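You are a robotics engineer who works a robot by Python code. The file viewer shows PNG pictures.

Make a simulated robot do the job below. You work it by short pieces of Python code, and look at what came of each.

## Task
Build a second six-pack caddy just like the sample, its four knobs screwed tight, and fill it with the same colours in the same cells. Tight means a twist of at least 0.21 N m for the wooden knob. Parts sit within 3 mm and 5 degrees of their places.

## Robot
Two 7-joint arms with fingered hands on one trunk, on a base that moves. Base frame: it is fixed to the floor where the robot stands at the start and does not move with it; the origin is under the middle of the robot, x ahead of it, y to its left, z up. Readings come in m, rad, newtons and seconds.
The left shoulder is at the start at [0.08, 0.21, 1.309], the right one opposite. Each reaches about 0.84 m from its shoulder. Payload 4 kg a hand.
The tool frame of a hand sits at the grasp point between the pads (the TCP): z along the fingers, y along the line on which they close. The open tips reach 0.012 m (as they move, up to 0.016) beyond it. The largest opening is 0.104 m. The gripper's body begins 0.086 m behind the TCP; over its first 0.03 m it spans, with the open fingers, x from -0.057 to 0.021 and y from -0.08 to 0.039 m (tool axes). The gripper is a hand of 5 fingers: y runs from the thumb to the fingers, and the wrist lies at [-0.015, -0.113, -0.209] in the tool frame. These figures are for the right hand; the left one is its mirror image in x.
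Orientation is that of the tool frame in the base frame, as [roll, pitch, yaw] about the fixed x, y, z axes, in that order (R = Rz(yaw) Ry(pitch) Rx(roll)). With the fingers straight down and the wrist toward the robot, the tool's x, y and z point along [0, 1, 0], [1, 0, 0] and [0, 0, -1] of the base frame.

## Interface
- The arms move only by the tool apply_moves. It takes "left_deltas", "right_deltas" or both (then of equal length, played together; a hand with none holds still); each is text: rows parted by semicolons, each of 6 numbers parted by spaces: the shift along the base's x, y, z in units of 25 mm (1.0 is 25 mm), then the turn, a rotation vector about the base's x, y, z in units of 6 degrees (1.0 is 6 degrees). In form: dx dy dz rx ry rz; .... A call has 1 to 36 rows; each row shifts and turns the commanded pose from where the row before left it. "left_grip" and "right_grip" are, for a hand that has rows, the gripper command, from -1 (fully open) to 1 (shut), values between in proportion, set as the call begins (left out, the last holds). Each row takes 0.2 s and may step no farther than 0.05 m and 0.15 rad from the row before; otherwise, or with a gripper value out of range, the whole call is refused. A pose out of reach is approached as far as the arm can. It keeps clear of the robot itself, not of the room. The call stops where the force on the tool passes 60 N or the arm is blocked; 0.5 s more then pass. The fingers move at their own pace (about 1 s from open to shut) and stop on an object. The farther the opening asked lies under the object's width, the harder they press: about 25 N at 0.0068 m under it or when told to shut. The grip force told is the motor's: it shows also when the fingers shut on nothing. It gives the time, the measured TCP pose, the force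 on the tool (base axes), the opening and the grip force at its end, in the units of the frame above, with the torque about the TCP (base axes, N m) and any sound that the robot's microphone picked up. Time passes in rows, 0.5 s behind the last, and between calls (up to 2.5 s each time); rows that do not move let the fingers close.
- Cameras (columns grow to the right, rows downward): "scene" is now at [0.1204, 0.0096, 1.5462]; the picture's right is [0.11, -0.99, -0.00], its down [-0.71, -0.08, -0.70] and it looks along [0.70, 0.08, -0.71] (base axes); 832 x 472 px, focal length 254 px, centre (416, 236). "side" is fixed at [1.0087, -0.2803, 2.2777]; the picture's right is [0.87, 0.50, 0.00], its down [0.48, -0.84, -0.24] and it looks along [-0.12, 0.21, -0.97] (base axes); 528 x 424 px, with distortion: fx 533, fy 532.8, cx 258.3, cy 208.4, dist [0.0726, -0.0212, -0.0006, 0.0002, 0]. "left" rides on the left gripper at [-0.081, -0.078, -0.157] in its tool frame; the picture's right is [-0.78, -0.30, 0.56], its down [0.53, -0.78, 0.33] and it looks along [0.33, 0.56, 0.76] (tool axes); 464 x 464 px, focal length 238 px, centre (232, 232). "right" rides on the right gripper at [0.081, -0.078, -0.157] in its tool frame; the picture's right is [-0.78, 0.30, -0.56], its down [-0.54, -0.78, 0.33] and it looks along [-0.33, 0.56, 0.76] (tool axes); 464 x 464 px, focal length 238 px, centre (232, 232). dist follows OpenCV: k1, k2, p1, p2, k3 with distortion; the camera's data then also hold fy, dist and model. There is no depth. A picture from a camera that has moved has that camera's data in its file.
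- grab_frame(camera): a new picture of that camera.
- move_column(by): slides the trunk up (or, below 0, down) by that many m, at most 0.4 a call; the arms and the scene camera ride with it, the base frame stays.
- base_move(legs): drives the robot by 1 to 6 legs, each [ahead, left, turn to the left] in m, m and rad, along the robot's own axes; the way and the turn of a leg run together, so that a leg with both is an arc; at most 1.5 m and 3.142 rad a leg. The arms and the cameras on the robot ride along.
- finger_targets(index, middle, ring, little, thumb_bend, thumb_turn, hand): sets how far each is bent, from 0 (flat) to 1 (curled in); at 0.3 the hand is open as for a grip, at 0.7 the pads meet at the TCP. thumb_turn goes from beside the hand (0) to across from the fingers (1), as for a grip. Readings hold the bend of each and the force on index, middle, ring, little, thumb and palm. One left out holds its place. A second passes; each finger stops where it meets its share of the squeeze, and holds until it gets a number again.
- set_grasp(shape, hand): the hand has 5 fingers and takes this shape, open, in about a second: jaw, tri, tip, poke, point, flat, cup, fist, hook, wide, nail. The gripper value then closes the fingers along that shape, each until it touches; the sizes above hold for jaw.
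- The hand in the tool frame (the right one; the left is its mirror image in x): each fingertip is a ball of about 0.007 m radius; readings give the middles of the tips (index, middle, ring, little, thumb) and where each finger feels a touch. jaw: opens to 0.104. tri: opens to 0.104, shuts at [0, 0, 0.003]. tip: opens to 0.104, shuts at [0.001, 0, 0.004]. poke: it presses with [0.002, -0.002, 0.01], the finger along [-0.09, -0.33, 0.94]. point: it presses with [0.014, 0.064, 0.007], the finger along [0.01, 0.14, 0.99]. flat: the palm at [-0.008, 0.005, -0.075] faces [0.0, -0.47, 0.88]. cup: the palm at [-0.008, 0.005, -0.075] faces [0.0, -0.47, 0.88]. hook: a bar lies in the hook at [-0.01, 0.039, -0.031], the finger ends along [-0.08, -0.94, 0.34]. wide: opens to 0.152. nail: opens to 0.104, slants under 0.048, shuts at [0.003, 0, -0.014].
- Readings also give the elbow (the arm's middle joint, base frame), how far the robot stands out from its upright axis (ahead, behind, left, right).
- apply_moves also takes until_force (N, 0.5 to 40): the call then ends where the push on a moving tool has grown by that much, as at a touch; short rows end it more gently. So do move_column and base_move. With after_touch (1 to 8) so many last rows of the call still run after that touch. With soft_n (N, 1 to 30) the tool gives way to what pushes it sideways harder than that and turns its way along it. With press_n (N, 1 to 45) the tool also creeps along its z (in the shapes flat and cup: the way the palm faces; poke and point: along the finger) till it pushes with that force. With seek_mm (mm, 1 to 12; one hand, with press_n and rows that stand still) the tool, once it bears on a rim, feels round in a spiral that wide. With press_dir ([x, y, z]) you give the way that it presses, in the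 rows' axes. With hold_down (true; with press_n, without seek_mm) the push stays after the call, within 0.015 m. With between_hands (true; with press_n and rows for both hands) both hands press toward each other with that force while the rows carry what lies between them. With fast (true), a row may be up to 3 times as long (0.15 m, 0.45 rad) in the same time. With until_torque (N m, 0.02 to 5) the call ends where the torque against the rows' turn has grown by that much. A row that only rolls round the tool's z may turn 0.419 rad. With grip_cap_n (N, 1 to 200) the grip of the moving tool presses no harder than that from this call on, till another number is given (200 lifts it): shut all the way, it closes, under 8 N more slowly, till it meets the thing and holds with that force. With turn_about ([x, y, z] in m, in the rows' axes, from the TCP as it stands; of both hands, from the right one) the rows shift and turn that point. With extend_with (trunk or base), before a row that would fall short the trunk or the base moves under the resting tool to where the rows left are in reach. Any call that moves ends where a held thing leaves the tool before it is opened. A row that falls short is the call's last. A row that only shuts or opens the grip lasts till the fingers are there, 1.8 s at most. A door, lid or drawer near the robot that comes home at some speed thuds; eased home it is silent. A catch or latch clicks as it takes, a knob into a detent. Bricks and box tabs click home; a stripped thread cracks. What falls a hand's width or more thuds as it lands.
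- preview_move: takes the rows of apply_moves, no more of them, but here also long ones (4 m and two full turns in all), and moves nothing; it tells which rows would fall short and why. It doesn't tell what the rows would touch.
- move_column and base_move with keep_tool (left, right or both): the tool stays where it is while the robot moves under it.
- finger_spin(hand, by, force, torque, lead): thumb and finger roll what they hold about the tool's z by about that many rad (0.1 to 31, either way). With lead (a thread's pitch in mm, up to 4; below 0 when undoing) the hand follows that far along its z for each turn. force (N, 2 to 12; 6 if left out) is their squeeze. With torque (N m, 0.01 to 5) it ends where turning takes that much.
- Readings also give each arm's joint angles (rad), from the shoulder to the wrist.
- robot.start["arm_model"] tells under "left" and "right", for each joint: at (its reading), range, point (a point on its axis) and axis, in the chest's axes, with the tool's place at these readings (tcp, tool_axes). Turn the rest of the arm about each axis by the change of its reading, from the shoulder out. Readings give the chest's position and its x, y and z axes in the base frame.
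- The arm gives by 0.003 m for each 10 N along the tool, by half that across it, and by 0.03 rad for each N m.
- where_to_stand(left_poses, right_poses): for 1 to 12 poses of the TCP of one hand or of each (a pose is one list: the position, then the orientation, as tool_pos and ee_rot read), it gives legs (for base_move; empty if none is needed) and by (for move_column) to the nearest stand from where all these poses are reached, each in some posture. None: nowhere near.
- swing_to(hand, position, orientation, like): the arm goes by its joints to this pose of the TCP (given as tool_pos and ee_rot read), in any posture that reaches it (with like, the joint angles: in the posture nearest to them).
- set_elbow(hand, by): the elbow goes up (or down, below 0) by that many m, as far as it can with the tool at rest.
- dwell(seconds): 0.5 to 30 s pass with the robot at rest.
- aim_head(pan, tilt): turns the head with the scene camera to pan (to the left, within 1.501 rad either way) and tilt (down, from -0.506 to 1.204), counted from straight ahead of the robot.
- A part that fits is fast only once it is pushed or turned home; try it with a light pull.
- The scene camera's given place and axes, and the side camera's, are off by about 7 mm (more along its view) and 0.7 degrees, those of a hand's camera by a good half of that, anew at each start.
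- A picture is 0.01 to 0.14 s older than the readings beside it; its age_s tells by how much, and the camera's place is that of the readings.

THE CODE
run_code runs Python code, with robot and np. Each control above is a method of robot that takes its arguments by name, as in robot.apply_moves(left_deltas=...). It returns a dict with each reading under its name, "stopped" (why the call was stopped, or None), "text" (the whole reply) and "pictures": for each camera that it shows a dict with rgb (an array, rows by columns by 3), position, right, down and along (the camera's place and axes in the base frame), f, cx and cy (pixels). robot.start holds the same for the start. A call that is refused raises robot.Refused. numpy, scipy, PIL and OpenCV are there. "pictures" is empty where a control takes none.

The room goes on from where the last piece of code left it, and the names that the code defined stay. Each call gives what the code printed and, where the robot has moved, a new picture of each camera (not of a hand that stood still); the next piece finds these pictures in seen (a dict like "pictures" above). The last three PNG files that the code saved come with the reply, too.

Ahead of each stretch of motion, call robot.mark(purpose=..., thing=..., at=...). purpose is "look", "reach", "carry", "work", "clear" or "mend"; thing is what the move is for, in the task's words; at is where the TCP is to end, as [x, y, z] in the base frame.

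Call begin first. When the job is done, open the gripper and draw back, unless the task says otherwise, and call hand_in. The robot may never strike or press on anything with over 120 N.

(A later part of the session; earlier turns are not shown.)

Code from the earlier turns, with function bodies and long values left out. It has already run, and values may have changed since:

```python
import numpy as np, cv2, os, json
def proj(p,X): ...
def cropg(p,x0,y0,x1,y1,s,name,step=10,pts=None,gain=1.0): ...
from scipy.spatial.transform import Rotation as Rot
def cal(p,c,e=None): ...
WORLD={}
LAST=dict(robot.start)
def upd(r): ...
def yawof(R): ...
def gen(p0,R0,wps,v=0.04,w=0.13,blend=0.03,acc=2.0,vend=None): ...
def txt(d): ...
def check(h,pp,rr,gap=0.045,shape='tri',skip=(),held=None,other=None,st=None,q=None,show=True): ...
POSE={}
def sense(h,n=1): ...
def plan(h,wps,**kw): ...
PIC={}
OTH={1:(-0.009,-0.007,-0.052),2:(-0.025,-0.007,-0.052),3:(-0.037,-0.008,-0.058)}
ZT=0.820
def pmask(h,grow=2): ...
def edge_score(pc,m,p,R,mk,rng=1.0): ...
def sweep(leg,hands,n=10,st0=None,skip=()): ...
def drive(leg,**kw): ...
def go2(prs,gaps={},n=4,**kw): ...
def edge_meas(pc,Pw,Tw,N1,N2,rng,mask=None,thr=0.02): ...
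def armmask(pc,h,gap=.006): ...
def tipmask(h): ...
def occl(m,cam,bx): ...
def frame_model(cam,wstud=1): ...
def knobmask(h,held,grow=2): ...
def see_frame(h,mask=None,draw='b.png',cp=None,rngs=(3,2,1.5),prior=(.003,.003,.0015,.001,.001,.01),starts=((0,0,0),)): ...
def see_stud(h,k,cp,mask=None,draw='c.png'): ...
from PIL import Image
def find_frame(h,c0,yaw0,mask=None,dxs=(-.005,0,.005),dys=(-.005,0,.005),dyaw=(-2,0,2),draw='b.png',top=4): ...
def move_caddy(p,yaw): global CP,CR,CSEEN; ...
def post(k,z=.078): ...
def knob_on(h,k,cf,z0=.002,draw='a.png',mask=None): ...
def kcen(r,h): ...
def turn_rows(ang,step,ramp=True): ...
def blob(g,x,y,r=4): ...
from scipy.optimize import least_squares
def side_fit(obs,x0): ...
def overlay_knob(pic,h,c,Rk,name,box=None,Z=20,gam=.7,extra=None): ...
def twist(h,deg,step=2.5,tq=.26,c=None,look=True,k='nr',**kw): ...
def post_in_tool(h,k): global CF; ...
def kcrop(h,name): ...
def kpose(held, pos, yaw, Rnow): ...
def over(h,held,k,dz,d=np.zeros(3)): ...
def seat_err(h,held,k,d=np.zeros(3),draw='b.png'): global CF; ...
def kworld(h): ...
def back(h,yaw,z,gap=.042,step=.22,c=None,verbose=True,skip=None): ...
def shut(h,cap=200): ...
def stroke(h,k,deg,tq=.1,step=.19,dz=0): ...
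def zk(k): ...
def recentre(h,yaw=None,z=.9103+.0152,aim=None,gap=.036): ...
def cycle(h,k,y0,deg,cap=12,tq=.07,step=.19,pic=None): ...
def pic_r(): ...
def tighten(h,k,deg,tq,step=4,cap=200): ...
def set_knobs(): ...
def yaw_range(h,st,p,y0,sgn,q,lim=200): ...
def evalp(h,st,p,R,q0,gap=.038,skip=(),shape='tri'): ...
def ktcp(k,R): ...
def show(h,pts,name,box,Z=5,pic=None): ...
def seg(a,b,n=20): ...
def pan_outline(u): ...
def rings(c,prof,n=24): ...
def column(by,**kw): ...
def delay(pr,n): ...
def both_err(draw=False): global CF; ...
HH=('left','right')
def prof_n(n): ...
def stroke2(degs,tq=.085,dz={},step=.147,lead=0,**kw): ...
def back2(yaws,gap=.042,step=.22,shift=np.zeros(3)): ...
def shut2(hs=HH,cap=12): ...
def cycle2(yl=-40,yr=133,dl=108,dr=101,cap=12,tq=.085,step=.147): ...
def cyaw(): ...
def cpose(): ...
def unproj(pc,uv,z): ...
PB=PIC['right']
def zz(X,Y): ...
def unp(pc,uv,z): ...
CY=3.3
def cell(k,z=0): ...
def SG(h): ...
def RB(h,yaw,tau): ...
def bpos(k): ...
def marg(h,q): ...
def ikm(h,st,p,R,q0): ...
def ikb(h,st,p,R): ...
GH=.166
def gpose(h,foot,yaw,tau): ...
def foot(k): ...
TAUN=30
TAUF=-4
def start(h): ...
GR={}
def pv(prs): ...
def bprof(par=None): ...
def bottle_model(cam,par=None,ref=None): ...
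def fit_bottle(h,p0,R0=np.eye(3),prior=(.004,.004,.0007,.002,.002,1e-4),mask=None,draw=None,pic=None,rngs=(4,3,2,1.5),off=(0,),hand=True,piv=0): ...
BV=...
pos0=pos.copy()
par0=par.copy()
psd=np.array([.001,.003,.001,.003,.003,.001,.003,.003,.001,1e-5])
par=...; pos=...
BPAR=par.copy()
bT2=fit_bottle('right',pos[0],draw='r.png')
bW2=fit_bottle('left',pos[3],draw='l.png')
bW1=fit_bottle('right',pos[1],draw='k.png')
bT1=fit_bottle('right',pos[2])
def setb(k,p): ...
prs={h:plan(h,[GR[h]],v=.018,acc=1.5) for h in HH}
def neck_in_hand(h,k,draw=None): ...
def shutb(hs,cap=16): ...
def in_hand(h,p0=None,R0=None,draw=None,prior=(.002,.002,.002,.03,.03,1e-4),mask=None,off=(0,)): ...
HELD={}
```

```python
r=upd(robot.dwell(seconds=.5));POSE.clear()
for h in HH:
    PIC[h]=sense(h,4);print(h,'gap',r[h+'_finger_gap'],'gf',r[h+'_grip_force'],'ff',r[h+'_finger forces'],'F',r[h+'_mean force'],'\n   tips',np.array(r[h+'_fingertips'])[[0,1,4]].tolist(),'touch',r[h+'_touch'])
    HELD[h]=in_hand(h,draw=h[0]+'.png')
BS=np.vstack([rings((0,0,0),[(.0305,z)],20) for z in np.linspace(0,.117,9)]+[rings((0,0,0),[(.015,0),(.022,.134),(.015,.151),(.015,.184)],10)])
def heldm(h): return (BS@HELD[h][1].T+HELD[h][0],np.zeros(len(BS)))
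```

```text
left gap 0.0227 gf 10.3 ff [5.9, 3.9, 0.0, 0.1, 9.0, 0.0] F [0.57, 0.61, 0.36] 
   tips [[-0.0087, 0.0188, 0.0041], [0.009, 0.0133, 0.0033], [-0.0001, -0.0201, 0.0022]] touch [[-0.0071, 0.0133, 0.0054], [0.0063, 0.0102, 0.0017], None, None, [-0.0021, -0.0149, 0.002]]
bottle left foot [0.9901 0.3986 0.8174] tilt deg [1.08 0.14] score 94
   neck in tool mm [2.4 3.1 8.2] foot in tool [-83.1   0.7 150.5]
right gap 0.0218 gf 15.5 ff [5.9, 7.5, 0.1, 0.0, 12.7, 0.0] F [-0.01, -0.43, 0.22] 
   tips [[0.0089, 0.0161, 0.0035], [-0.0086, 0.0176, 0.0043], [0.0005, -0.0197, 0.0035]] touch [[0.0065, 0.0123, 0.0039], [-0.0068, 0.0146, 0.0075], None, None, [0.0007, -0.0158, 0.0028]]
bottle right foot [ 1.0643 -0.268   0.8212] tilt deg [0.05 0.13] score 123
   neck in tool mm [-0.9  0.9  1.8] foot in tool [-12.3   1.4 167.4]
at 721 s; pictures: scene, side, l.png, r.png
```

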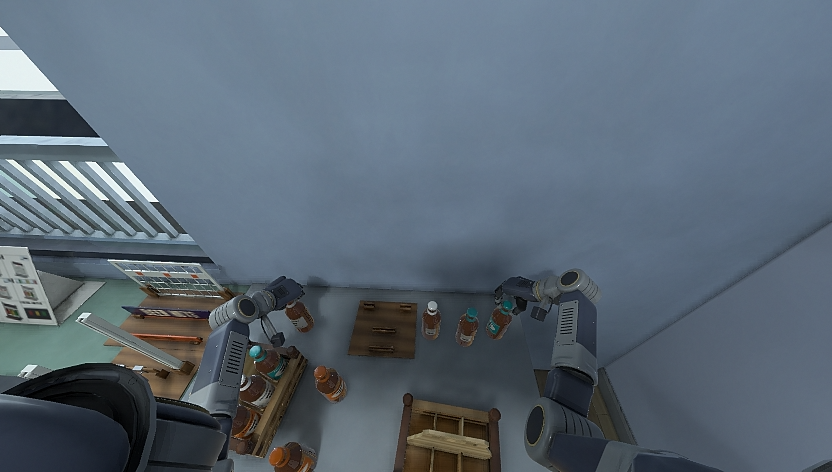

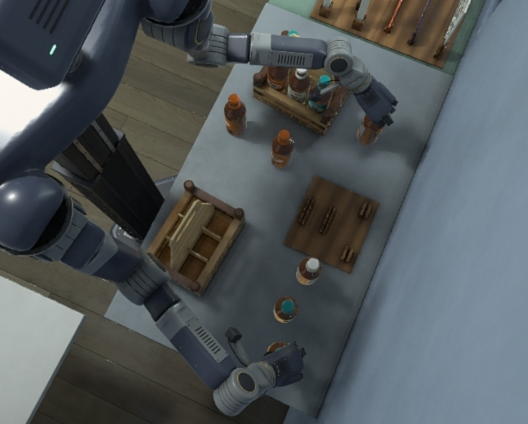

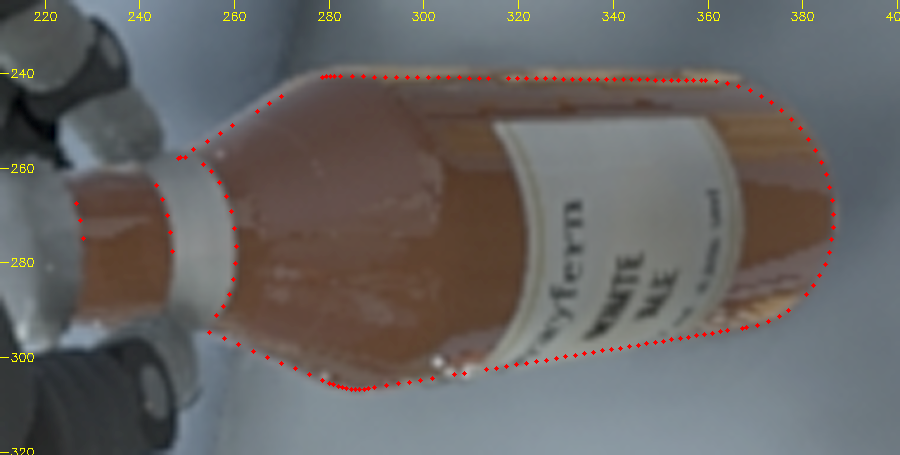

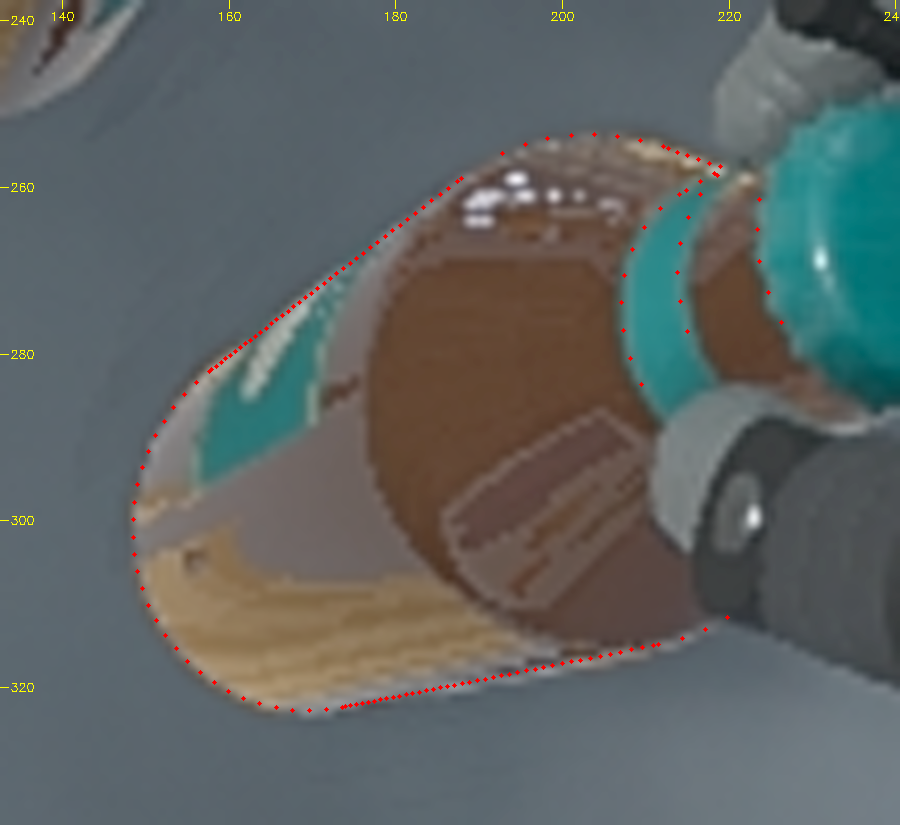

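```python
REF={h:(PIC[h],POSE[h],dict(LAST)) for h in HH}
mR=pmask('right')|tipmask('right');pcR=cal(PIC['right'],'right')
VW=[(BV[0][0],BV[0][1],0),(BV[1][0],BV[1][1],1),(BV[2][0],BV[2][1],2),(BV[4][0],BV[4][1],1),(pcR,mR,0),(pcR,mR,1),(pcR,mR,2)]
posb=np.array([[1.0643,-.2683],[1.0288,-.0455],[1.0251,-.1624]]);par=np.array([.0305,.119,.0146,.154,.167,.0148,.182,.187,.0128,.002]);par0=par.copy();pb0=posb.copy();dv=np.zeros((len(VW),3))
psd=np.array([.001,.004,.001,.004,.004,.001,.004,.004,.001,.003])
for rng in (4,3,2.5,2,1.5,1.5):
    ref=par.copy();PS=[np.array([*posb[k],ZT])+d for (_,_,k),d in zip(VW,dv)];cams=[v[0]['position']-p for v,p in zip(VW,PS)];ms=[]
    for (pc,mk,_),p,cm in zip(VW,PS,cams):
        m=bottle_model(cm,par,ref);ms.append(edge_meas(pc,m[0]+p,m[1],m[2],m[3],rng,mk))
    def f(x):
        pr=x[:10];pb=x[10:16].reshape(-1,2);d=x[16:].reshape(-1,3);e=[]
        for (pc,mk,k),dd,cm,(v,tg,nn,w) in zip(VW,d,cams,ms):
            e.append((((proj(pc,bottle_model(cm,pr,ref)[0]+np.array([*pb[k],ZT])+dd)-tg)*nn).sum(1)*w)[v]/.5)
        e=np.concatenate(e);return np.concatenate([np.sign(e)*np.sqrt(np.log1p(e**2)),(pr-par0)/psd,((pb-pb0)/.005).ravel(),d.ravel()/.0005])
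    s=least_squares(f,np.concatenate([par,posb.ravel(),dv.ravel()]),x_scale=.001,max_nfev=8);par=s.x[:10];posb=s.x[10:16].reshape(-1,2);dv=s.x[16:].reshape(-1,3)
print(np.round(par*1e3,2),posb,np.round(dv*1e3,1))
def draw_b(pc,p,R,name,par=None,gain=1.4,sc=None):
    m=bottle_model(R.T@(pc['position']-p),par,par);uv=proj(pc,m[0]@R.T+p);lo=np.maximum(uv.min(0)-10,0).astype(int);hi=np.minimum(uv.max(0)+10,pc['rgb'].shape[1::-1]).astype(int)
    cropg(pc,lo[0],lo[1],hi[0],hi[1],sc or min(10,1000/max(hi-lo)),name,20,pts=uv[::2],gain=gain)
draw_b(VW[3][0],np.array([*posb[1],ZT])+dv[3],np.eye(3),'k.png',par);draw_b(VW[5][0],np.array([*posb[1],ZT])+dv[5],np.eye(3),'r.png',par)
pL=POSE['left'][0]+POSE['left'][1]@np.array([-.0043*.866,-.001,-.0043*.5]);print(pL)
draw_b(cal(PIC['left'],'left'),np.array([pL[0],pL[1],ZT]),np.eye(3),'l.png',par)
```

```text
[ 29.83 121.    14.78 154.69 167.44  14.25 182.37 188.34  11.04   7.14] [[ 1.0632 -0.2682]
 [ 1.0279 -0.0477]
 [ 1.0238 -0.1646]] [[ 0.3 -0.2  0.2]
 [ 0.4 -0.4  0.2]
 [ 0.4  0.1 -0.5]
 [ 0.2  0.6  0.7]
 [-0.3  0.2 -0. ]
 [-0.6 -0.2 -0.3]
 [-0.5 -0.1 -0.1]]
[0.9845 0.392  0.9892]
at 721 s; pictures: k.png, r.png, l.png
```

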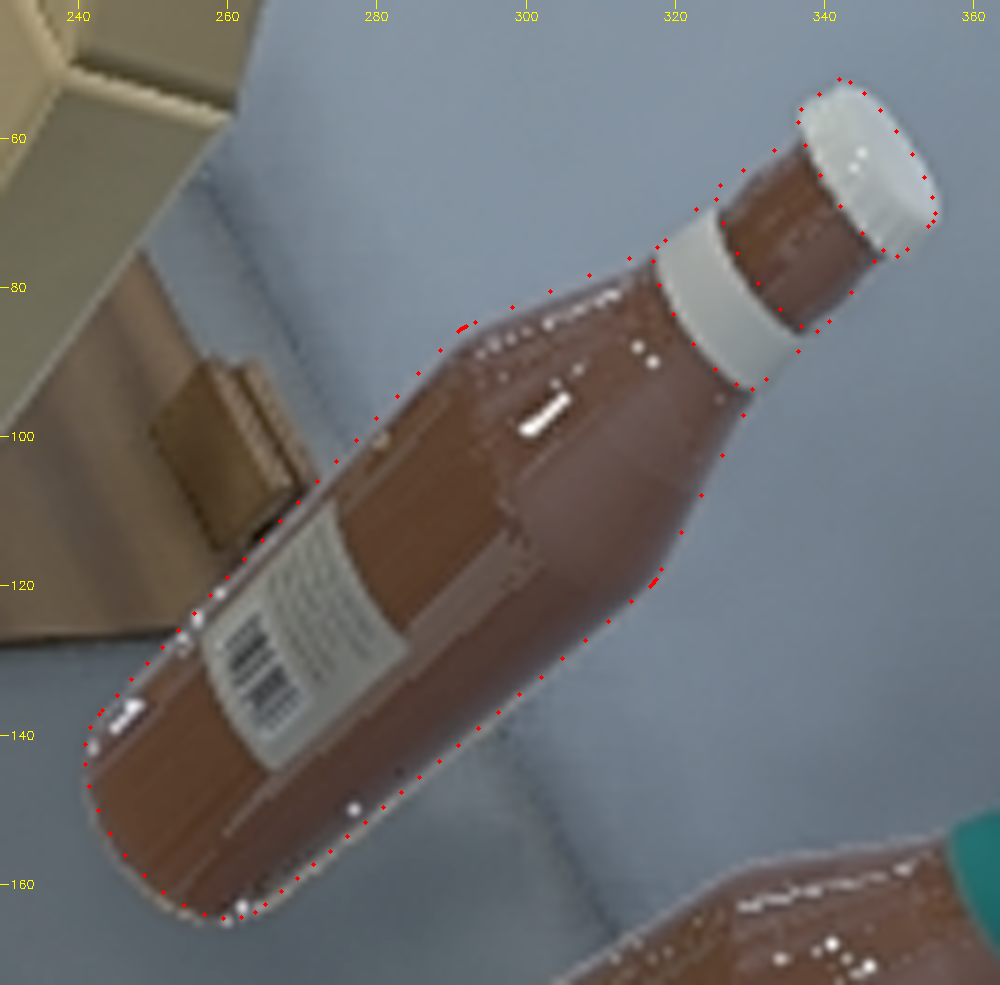

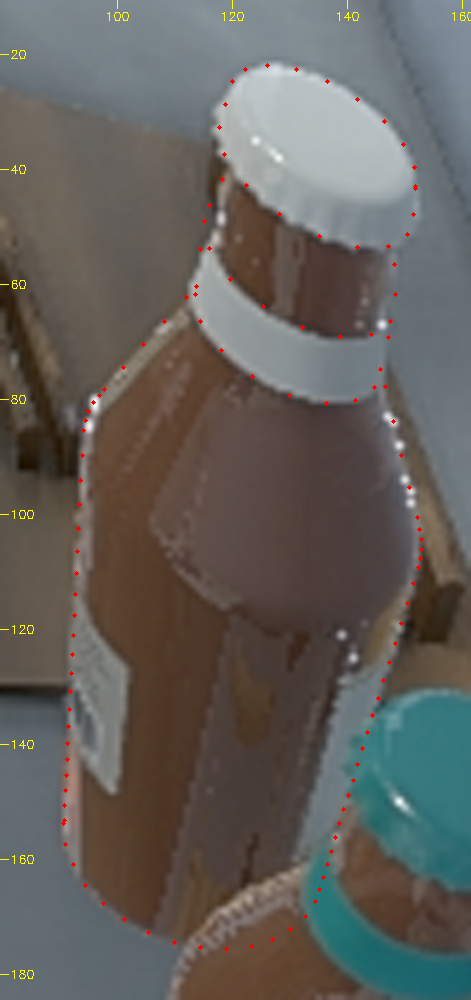

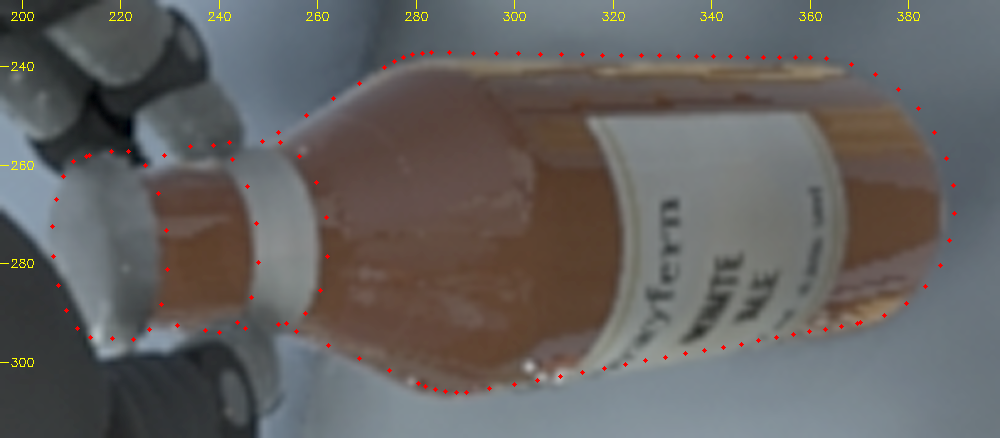

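```python
BPAR=par.copy();BPAR[0]=.0300
def setb(k,p): WORLD[k]=('rev',[float(p[0]),float(p[1]),float(p[2]) if len(p)>2 else ZT],np.array([[.0302,0],[.0302,.121],[.015,.155],[.015,.188],[0,.188]]))
BS=np.vstack([rings((0,0,0),[(.0302,z)],20) for z in np.linspace(0,.121,9)]+[rings((0,0,0),[(.015,0),(.0225,.138),(.015,.155),(.015,.188)],10)])
setb('W1',posb[1]);setb('T1',posb[2])
for k in ('O1','O2'): setb(k,WORLD[k][1][:2])
HELD['right']=in_hand('right',np.array([1.0632,-.2682,ZT]),np.eye(3),prior=(.002,.002,.0005,.001,.001,1e-4))
HELD['left']=in_hand('left',np.array([.9855,.3925,ZT]),np.eye(3),'l.png',prior=(.001,.001,.0005,.001,.001,1e-4))
HREF=dict(HELD)
del WORLD['T2'],WORLD['W2']
p,R=start('right');prR=gen(p,R,[(p+[0,0,.04],R,.02),(p+[-.01,-.003,.105],RB('right',62,TAUF))],v=.025,blend=.02,acc=2.5)
p,R=start('left');prL=gen(p,R,[(p+[0,0,.04],R,.02),(np.array([1.0,.30,1.10]),RB('left',-35,TAUN)),(np.array([1.0,.09,1.11]),RB('left',-55,TAUN))],v=.035,blend=.05,acc=3)
for h,pr in (('right',prR),('left',prL)): check(h,*pr,gap=.024,held=heldm(h),other=OTH)
pv({'left':prL,'right':prR})
LEG=[-.16,0,0]
sweep(LEG,{h:(pr[0][-1],pr[1][-1].as_matrix(),check(h,*pr,show=False)[1],.024,'tri',heldm(h)) for h,pr in (('right',prR),('left',prL))})
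```

```text
bottle right foot [ 1.0632 -0.2681  0.8192] tilt deg [0.03 0.06] score 123
   neck in tool mm [-0.3 -0.   3.8] foot in tool [-11.6   0.6 169.4]
bottle left foot [0.9869 0.3948 0.8193] tilt deg [ 0.08 -0.14] score 106
   neck in tool mm [-2.8  0.1  3. ] foot in tool [-86.4  -0.2 146.4]
rows 8 ikerr 0.000 marg 0.23 q_end [ 0.11  0.56  0.28  1.33  0.51 -1.78 -1.23] [(0.049, 'T1', 'held', 7), (0.072, 'pan5', 'elbow', 1), (0.087, 'wall', 'palm', 1), (0.112, 'pan4', 'elbow', 1)]
rows 15 ikerr 0.032 marg 0.02 q_end [-1.85 -0.35  1.6   1.95  0.37 -1.13 -0.76] [(0.06, 'samplepan', 'wrist', 1), (0.08, 'W1', 'held', 15), (0.083, 'sample', 'held', 1), (0.084, 'sam_s1', 'held', 1)]
15 every row is in reach
left fingertips at the last pose, as now bent (base frame): [[1.004, 0.071, 1.102], [1.014, 0.084, 1.112], [0.988, 0.09, 1.175], [0.994, 0.094, 1.185], [0.988, 0.106, 1.108]]
right fingertips at the last pose, as now bent (base frame): [[1.054, -0.253, 1.091], [1.071, -0.261, 1.089], [1.077, -0.291, 1.153], [1.087, -0.298, 1.158], [1.046, -0.289, 1.091]]
sweep {'right': (0.047, 'T1', 'held', np.float64(0.1)), 'left': (0.053, 'Kfl', 'held', np.float64(1.0))} ends [ 0.372 -0.086  0.048  1.456]
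at 721 s; pictures: scene, side, l.png
```

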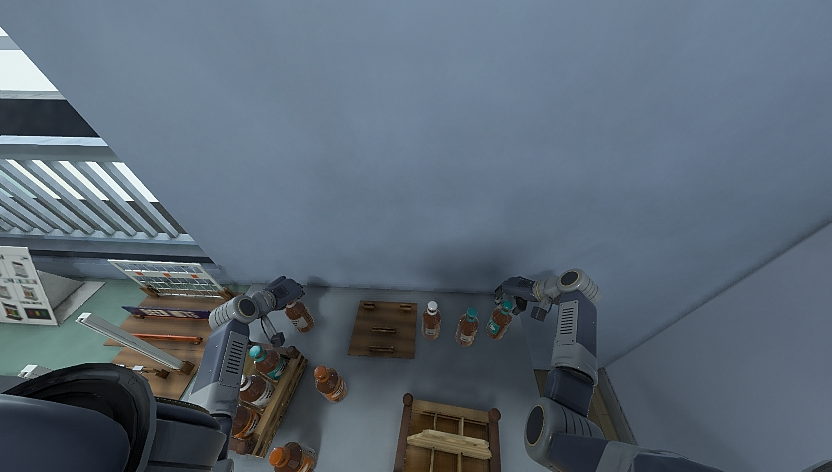

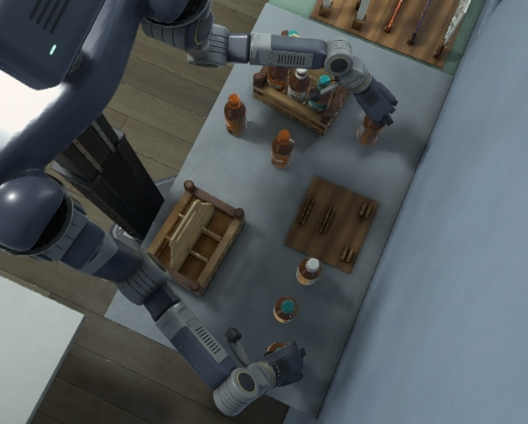

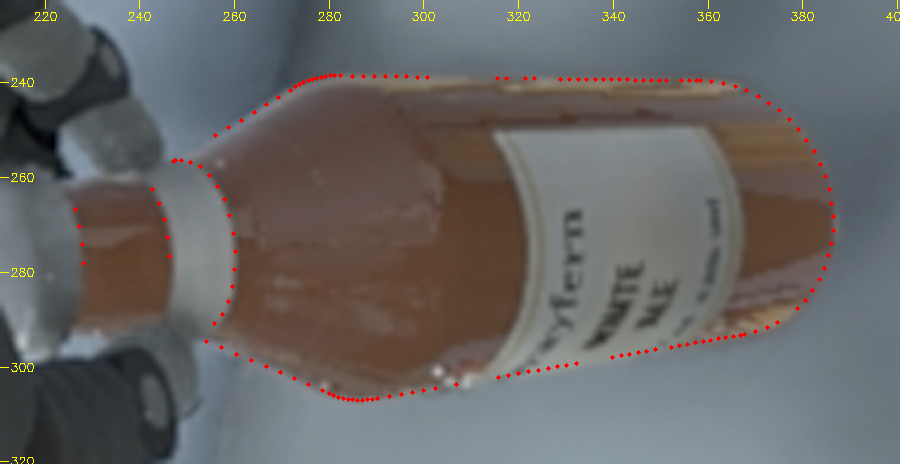

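```python
robot.mark(purpose='carry',thing='white bottle and teal bottle',at=[float(x) for x in gpose('left',cell('NM'),-90+CY,TAUN)[0]])
r=go2({'left':prL,'right':prR})
def cmp_ref(h,name,box,Z=6):
    a=np.asarray(REF[h][0]['rgb']).astype(float);b=np.asarray(PIC[h]['rgb']).astype(float);x0,y0,x1,y1=box
    n=lambda im:np.clip(255*(im/np.percentile(im,97))**.8,0,255).astype(np.uint8)
    Image.fromarray(np.vstack([n(a[y0:y1,x0:x1]),n(b[y0:y1,x0:x1])])).resize(((x1-x0)*Z,2*(y1-y0)*Z),Image.BICUBIC).save(name)
cmp_ref('left','l.png',(195,225,405,320),5);cmp_ref('right','r.png',(135,235,275,335),6)
for h in HH: in_hand(h)
```

```text
t 725.3 stop None left [0.9981 0.0931 1.1101] yaw -54.41 z [ 0.4028  0.285  -0.8698] F [-0.9, -0.8, -4.2] T [-0.01, -0.01, 0.0] gap 0.0189 gf 15.8
  q [-1.834, -0.391, 1.534, 1.965, 0.389, -1.11, -0.719] elbow [0.6038, 0.2503, 1.179] chest [0.5336, -0.0794, 1.4569] ff [8.1, 5.3, 0.1, 0.1, 12.1, 0.0] tips [[-0.0101, 0.0179, 0.0039], [0.0093, 0.0123, 0.003], [0.0254, -0.005, -0.0664], [0.037, -0.0053, -0.0698], [0.002, -0.0179, 0.0012]]
  cam-pose [0.9985 0.0939 1.1084] err mm [-1.5  3.9 -1.6] rot [-0.0092  0.0023  0.0117]
t 725.3 stop None right [ 1.0554 -0.2727  1.0937] yaw 62.01 z [-0.0656  0.0342 -0.9973] F [0.3, 0.0, -4.7] T [0.02, -0.03, 0.03] gap 0.0192 gf 16.3
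  q [0.115, 0.562, 0.271, 1.34, 0.518, -1.787, -1.222] elbow [0.7599, -0.2906, 1.1915] chest [0.5336, -0.0794, 1.4569] ff [6.9, 9.0, 0.0, 0.0, 13.1, 0.0] tips [[0.0089, 0.0161, 0.0035], [-0.0082, 0.0172, 0.0043], [-0.0253, -0.0044, -0.0661], [-0.0374, -0.0058, -0.0699], [-0.0007, -0.0187, 0.0035]]
  cam-pose [ 1.0554 -0.2723  1.0954] err mm [ 2.1 -1.5  1.3] rot [ 0.002   0.0019 -0.0009]
bottle left foot [1.0049 0.1025 0.9297] tilt deg [ 0.34 -2.48] score 73
   neck in tool mm [-0.4  3.  14.5] foot in tool [-79.4  -4.4 160.4]
bottle right foot [ 1.0503 -0.2714  0.9208] tilt deg [2.53 0.29] score 125
   neck in tool mm [-1.8  2.7  8.7] foot in tool [ -7.7  -1.7 174.5]
at 725 s; pictures: scene, right, left, side, l.png, r.png
```

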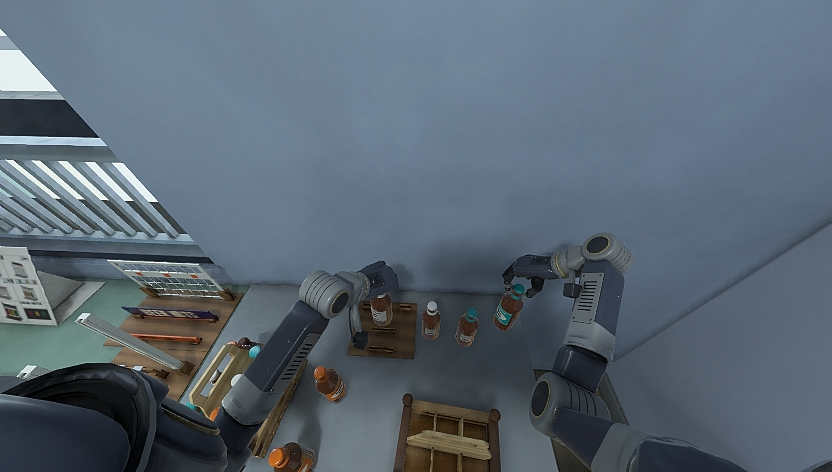

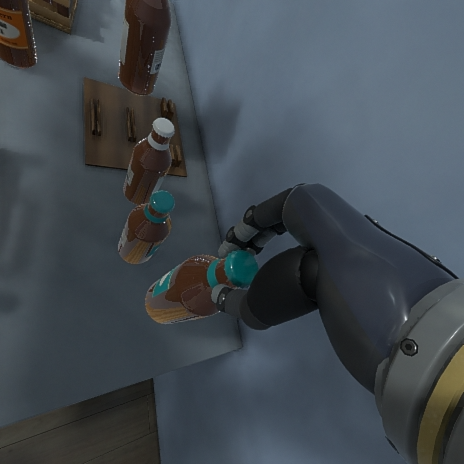

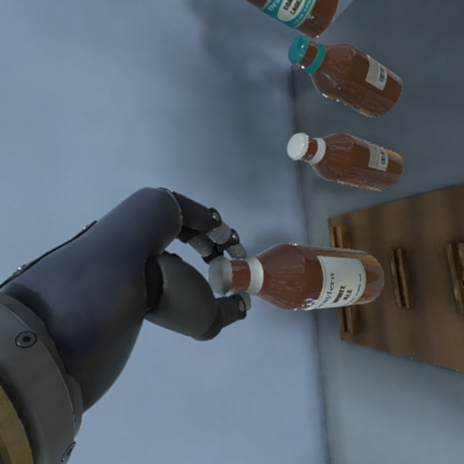

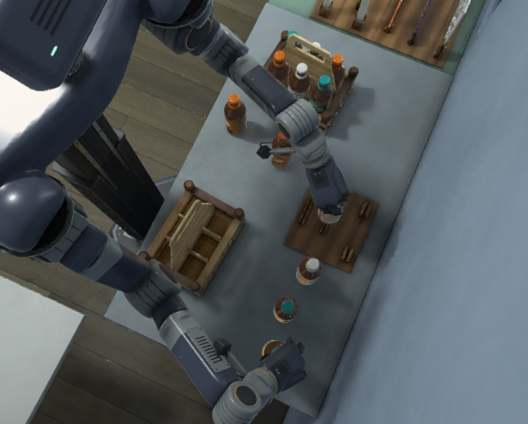

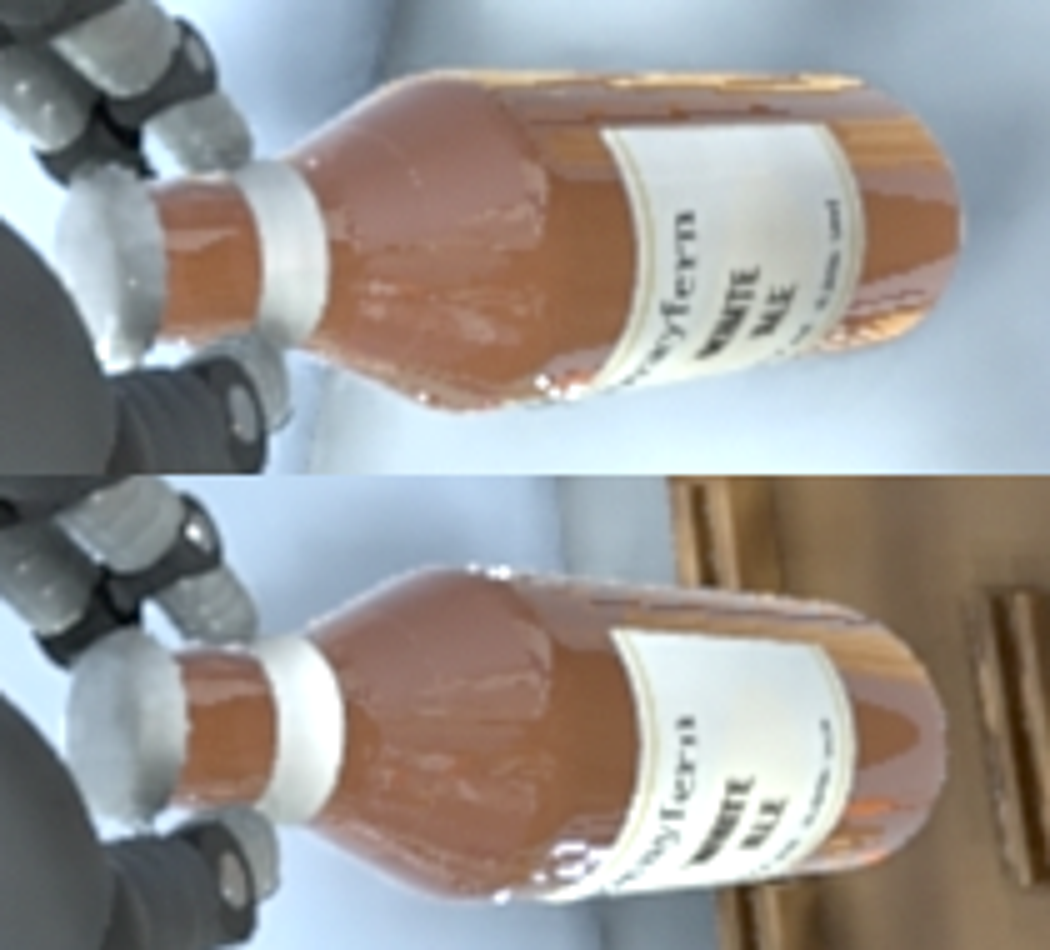

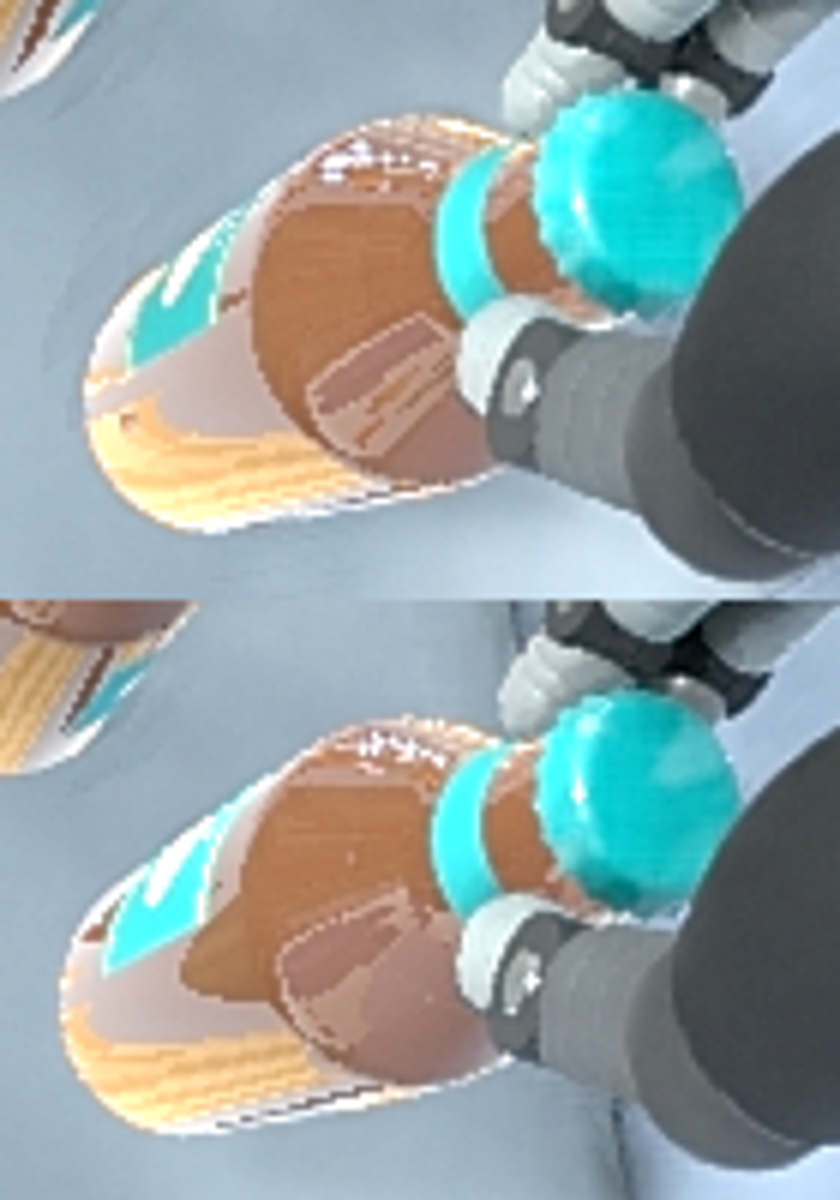

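```python
robot.mark(purpose='carry',thing='white bottle and teal bottle',at=[float(x) for x in gpose('left',cell('NM'),-90+CY,TAUN)[0]])
PREV={h:PIC[h] for h in HH}
r=drive(LEG)
for h in HH:
    PIC[h]=sense(h,4);print(h,POSE[h][0],yawof(POSE[h][1]),r[h+'_finger forces'],r[h+'_ft_force'],np.array(r[h+'_fingertips'])[[0,1,4]].tolist(),r[h+'_joint angles'])
cmp_ref('left','l.png',(195,225,405,320),5);cmp_ref('right','r.png',(135,235,275,335),6)
```

```text
drive None [0.3722, -0.0902, 0.049] [ 0.372 -0.088  0.048  1.456] t 727.3
left [0.8382 0.0862 1.1101] -54.467732909685616 [9.3, 4.4, 0.1, 0.0, 12.6, 0.1] [0.1, 0.0, -4.5] [[-0.0102, 0.0184, 0.0054], [0.0093, 0.0123, 0.003], [0.0003, -0.018, 0.0021]] [-1.847, -0.394, 1.543, 1.963, 0.384, -1.119, -0.716]
right [ 0.8933 -0.2789  1.0956] 61.87917769853125 [6.2, 8.9, 0.0, 0.0, 13.5, 0.1] [-0.1, -0.7, -5.0] [[0.0089, 0.0161, 0.0035], [-0.0093, 0.0176, 0.0042], [-0.0001, -0.0187, 0.0023]] [0.115, 0.562, 0.271, 1.339, 0.518, -1.785, -1.222]
at 727 s; pictures: scene, right, left, side, l.png, r.png
```

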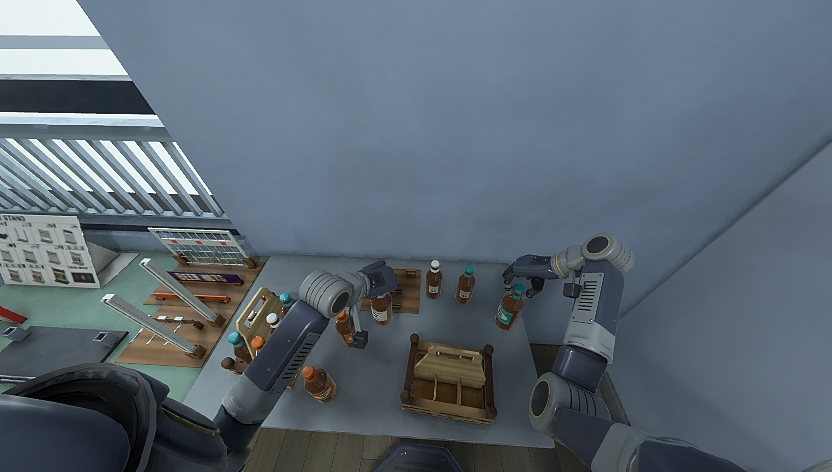

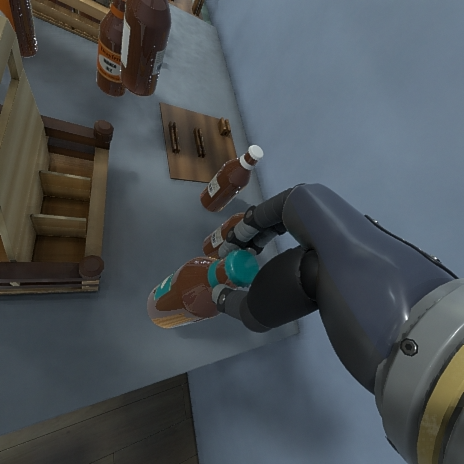

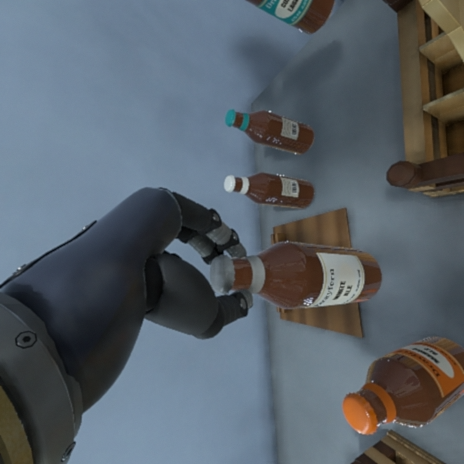

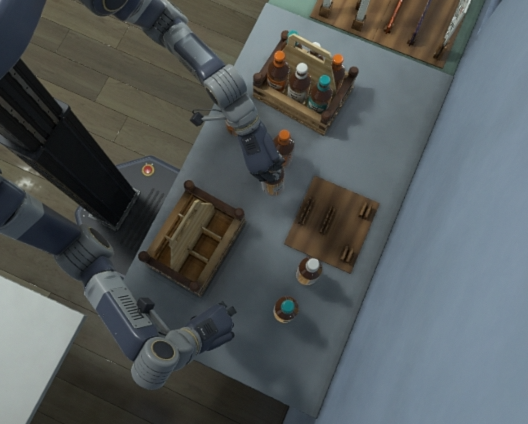

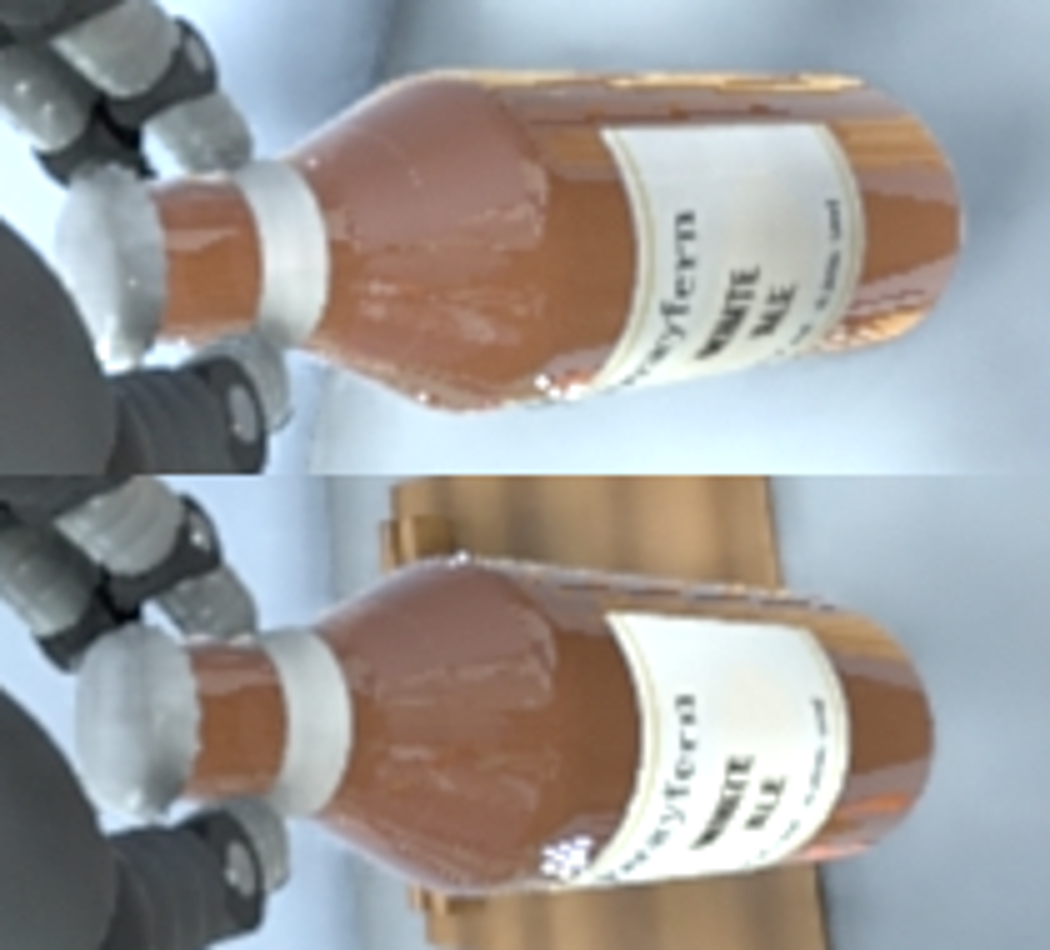

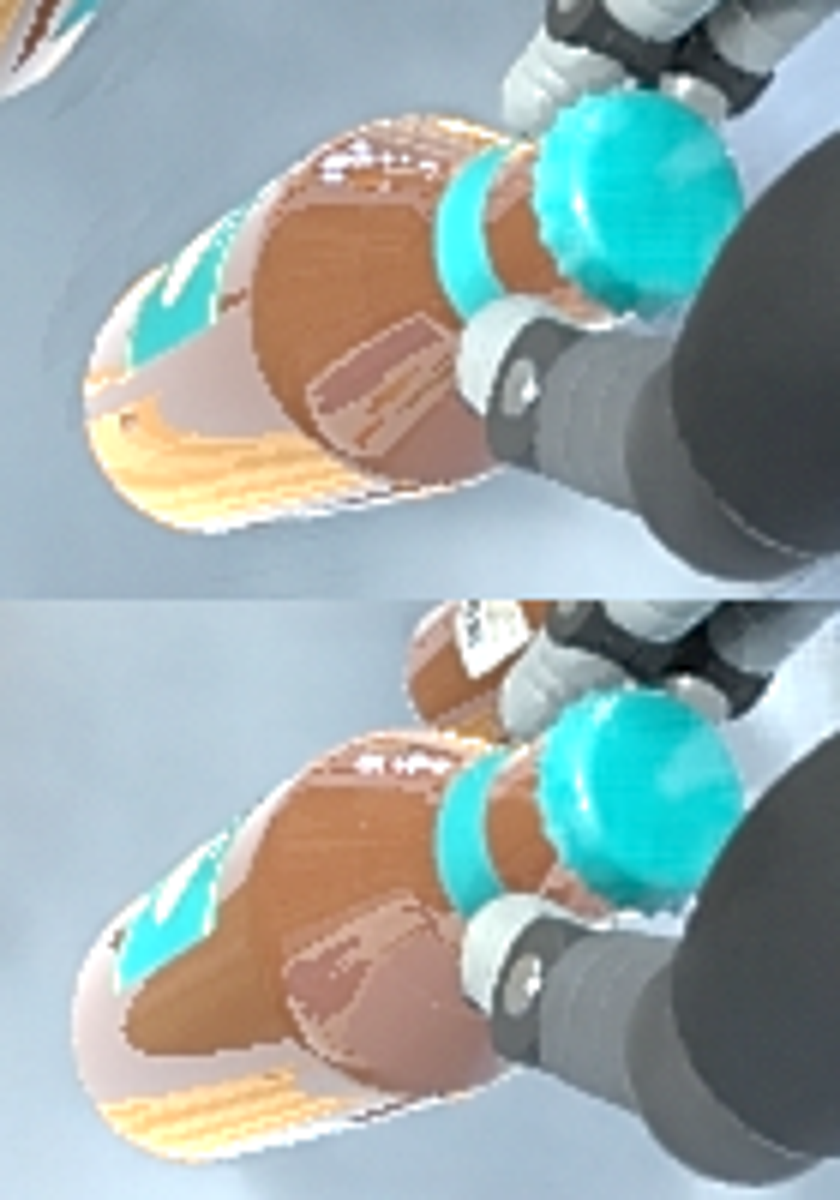

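```python
def fit_b2(views,p0,R0,prior=(.002,.002,.003,.05,.05),rngs=(5,4,3,2,1.5,1.5),draw=None,vsd=.0007,starts=((0,0),),verbose=True):
    # views: (camera, mask, weight); pivot at the neck
    n0=p0+R0[:,2]*GH;pri=np.array(list(prior)+[vsd]*(3*(len(views)-1)));res=[]
    def pose(x):
        R=Rot.from_rotvec([x[3],x[4],0]).as_matrix()@R0;return n0+x[:3]-R[:,2]*GH,R
    def offs(x): return np.vstack([np.zeros(3),x[5:].reshape(-1,3)])
    for s0 in starts:
        x=np.zeros(len(pri));x[3:5]=s0
        for rng in rngs:
            p,R=pose(x);ms=[];cc=1. if rng<3 else 3.
            for (pc,mk,wt),o in zip(views,offs(x)):
                m=bottle_model(R.T@(pc['position']-p-o));ms.append((m,edge_meas(pc,m[0]@R.T+p+o,m[1]@R.T,m[2]@R.T,m[3]@R.T,rng,mk)))
            def f(x):
                p,R=pose(x);e=np.concatenate([(((proj(pc,m[0]@R.T+p+o)-tg)*nn).sum(1)*w)[v]*wt/.7 for (pc,mk,wt),o,(m,(v,tg,nn,w)) in zip(views,offs(x),ms)])
                return np.concatenate([np.sign(e)*cc*np.sqrt(np.log1p((e/cc)**2)),x/pri])
            x=least_squares(f,x,x_scale=pri,max_nfev=15).x
        p,R=pose(x);sc=sum(edge_score(pc,m,p+o,R,mk) for (pc,mk,wt),o,(m,_) in zip(views,offs(x),ms));res.append((sc,p,R,offs(x)))
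    res.sort(key=lambda a:-a[0]);sc,p,R,o=res[0]
    if verbose: print('bottle foot',p,'top leans deg',np.round(np.degrees(R[:2,2]),2),'scores',[round(a[0]) for a in res],'alt',[np.round((a[1]-p)*1e3,1).tolist() for a in res[1:3]],'offs',np.round(o[1:]*1e3,1).tolist())
    if draw:
        for (pc,mk,wt),oo,nm in zip(views,o,draw):
            if nm: draw_b(pc,p+oo,R,nm)
    return p,R
def OH(h): return 'left' if h=='right' else 'right'
def hview(h,other=True,wt=1,extra=None):
    pc=cal(PIC[h],h);mk=pmask(h)|tipmask(h)
    if other: mk=mk|armmask(pc,OH(h),.024)
    if extra is not None: mk=mk|extra
    return pc,mk,wt
def heldw(h): p,R=POSE[h];return p+R@HELD[h][0],R@HELD[h][1]
def seth(h,p,R):
    pt,Rt=POSE[h];HELD[h]=(Rt.T@(p-pt),Rt.T@R);print('   neck in tool mm',np.round(Rt.T@(p+R[:,2]*GH-pt)*1e3,1),'foot in tool',np.round(HELD[h][0]*1e3,1))
def bmask(pc,p,R,grow=1):
    m=np.zeros(pc['rgb'].shape[:2],np.uint8)
    for prof in ([(.0302,0),(.0302,.121),(.015,.155)],[(.015,.155),(.015,.188)]):
        Q=rings((0,0,0),prof)@R.T+p;ok=(Q-pc['position'])@pc['along']>.02
        if ok.sum()>3: cv2.fillConvexPoly(m,cv2.convexHull(np.clip(proj(pc,Q[ok]),-3000,3000).astype(np.int32)),1)
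    return cv2.dilate(m,np.ones((2*grow+1,)*2,np.uint8))>0
old={h:PIC[h] for h in HH}
for h in HH: PIC[h]=sense(h,6)
print([np.abs(np.asarray(old[h]['rgb'],float)-np.asarray(PIC[h]['rgb'],float))[230:330,140:390].mean() for h in HH])
ST=[(0,0),(.04,0),(-.04,0),(0,.04),(0,-.04)]
bl=fit_b2([hview('left'),hview('right')],*heldw('left'),starts=ST,draw=['l.png','k.png']);seth('left',*bl)
br=fit_b2([hview('right'),hview('left')],*heldw('right'),starts=ST,draw=['r.png',None]);seth('right',*br)
```

```text
[np.float64(0.41788), np.float64(0.4997466666666667)]
bottle foot [0.8437 0.0959 0.9392] top leans deg [-3.3  -4.09] scores [214, 213, 213, 213, 213] alt [[0.1, 0.3, 0.0], [0.1, 0.3, -0.0]] offs [[-1.7, 0.4, -0.4]]
   neck in tool mm [-6.8 -0.6  2.5] foot in tool [-76.6  -4.4 153.1]
bottle foot [ 0.8903 -0.2842  0.924 ] top leans deg [1.49 2.06] scores [161, 161, 161, 161, 161] alt [[-0.0, -0.0, 0.0], [-0.0, -0.0, 0.0]] offs [[0.3, -0.2, 0.4]]
   neck in tool mm [-1.3  1.2  5.7] foot in tool [-12.4  -6.1 171.1]
at 727 s; pictures: l.png, k.png, r.png
```

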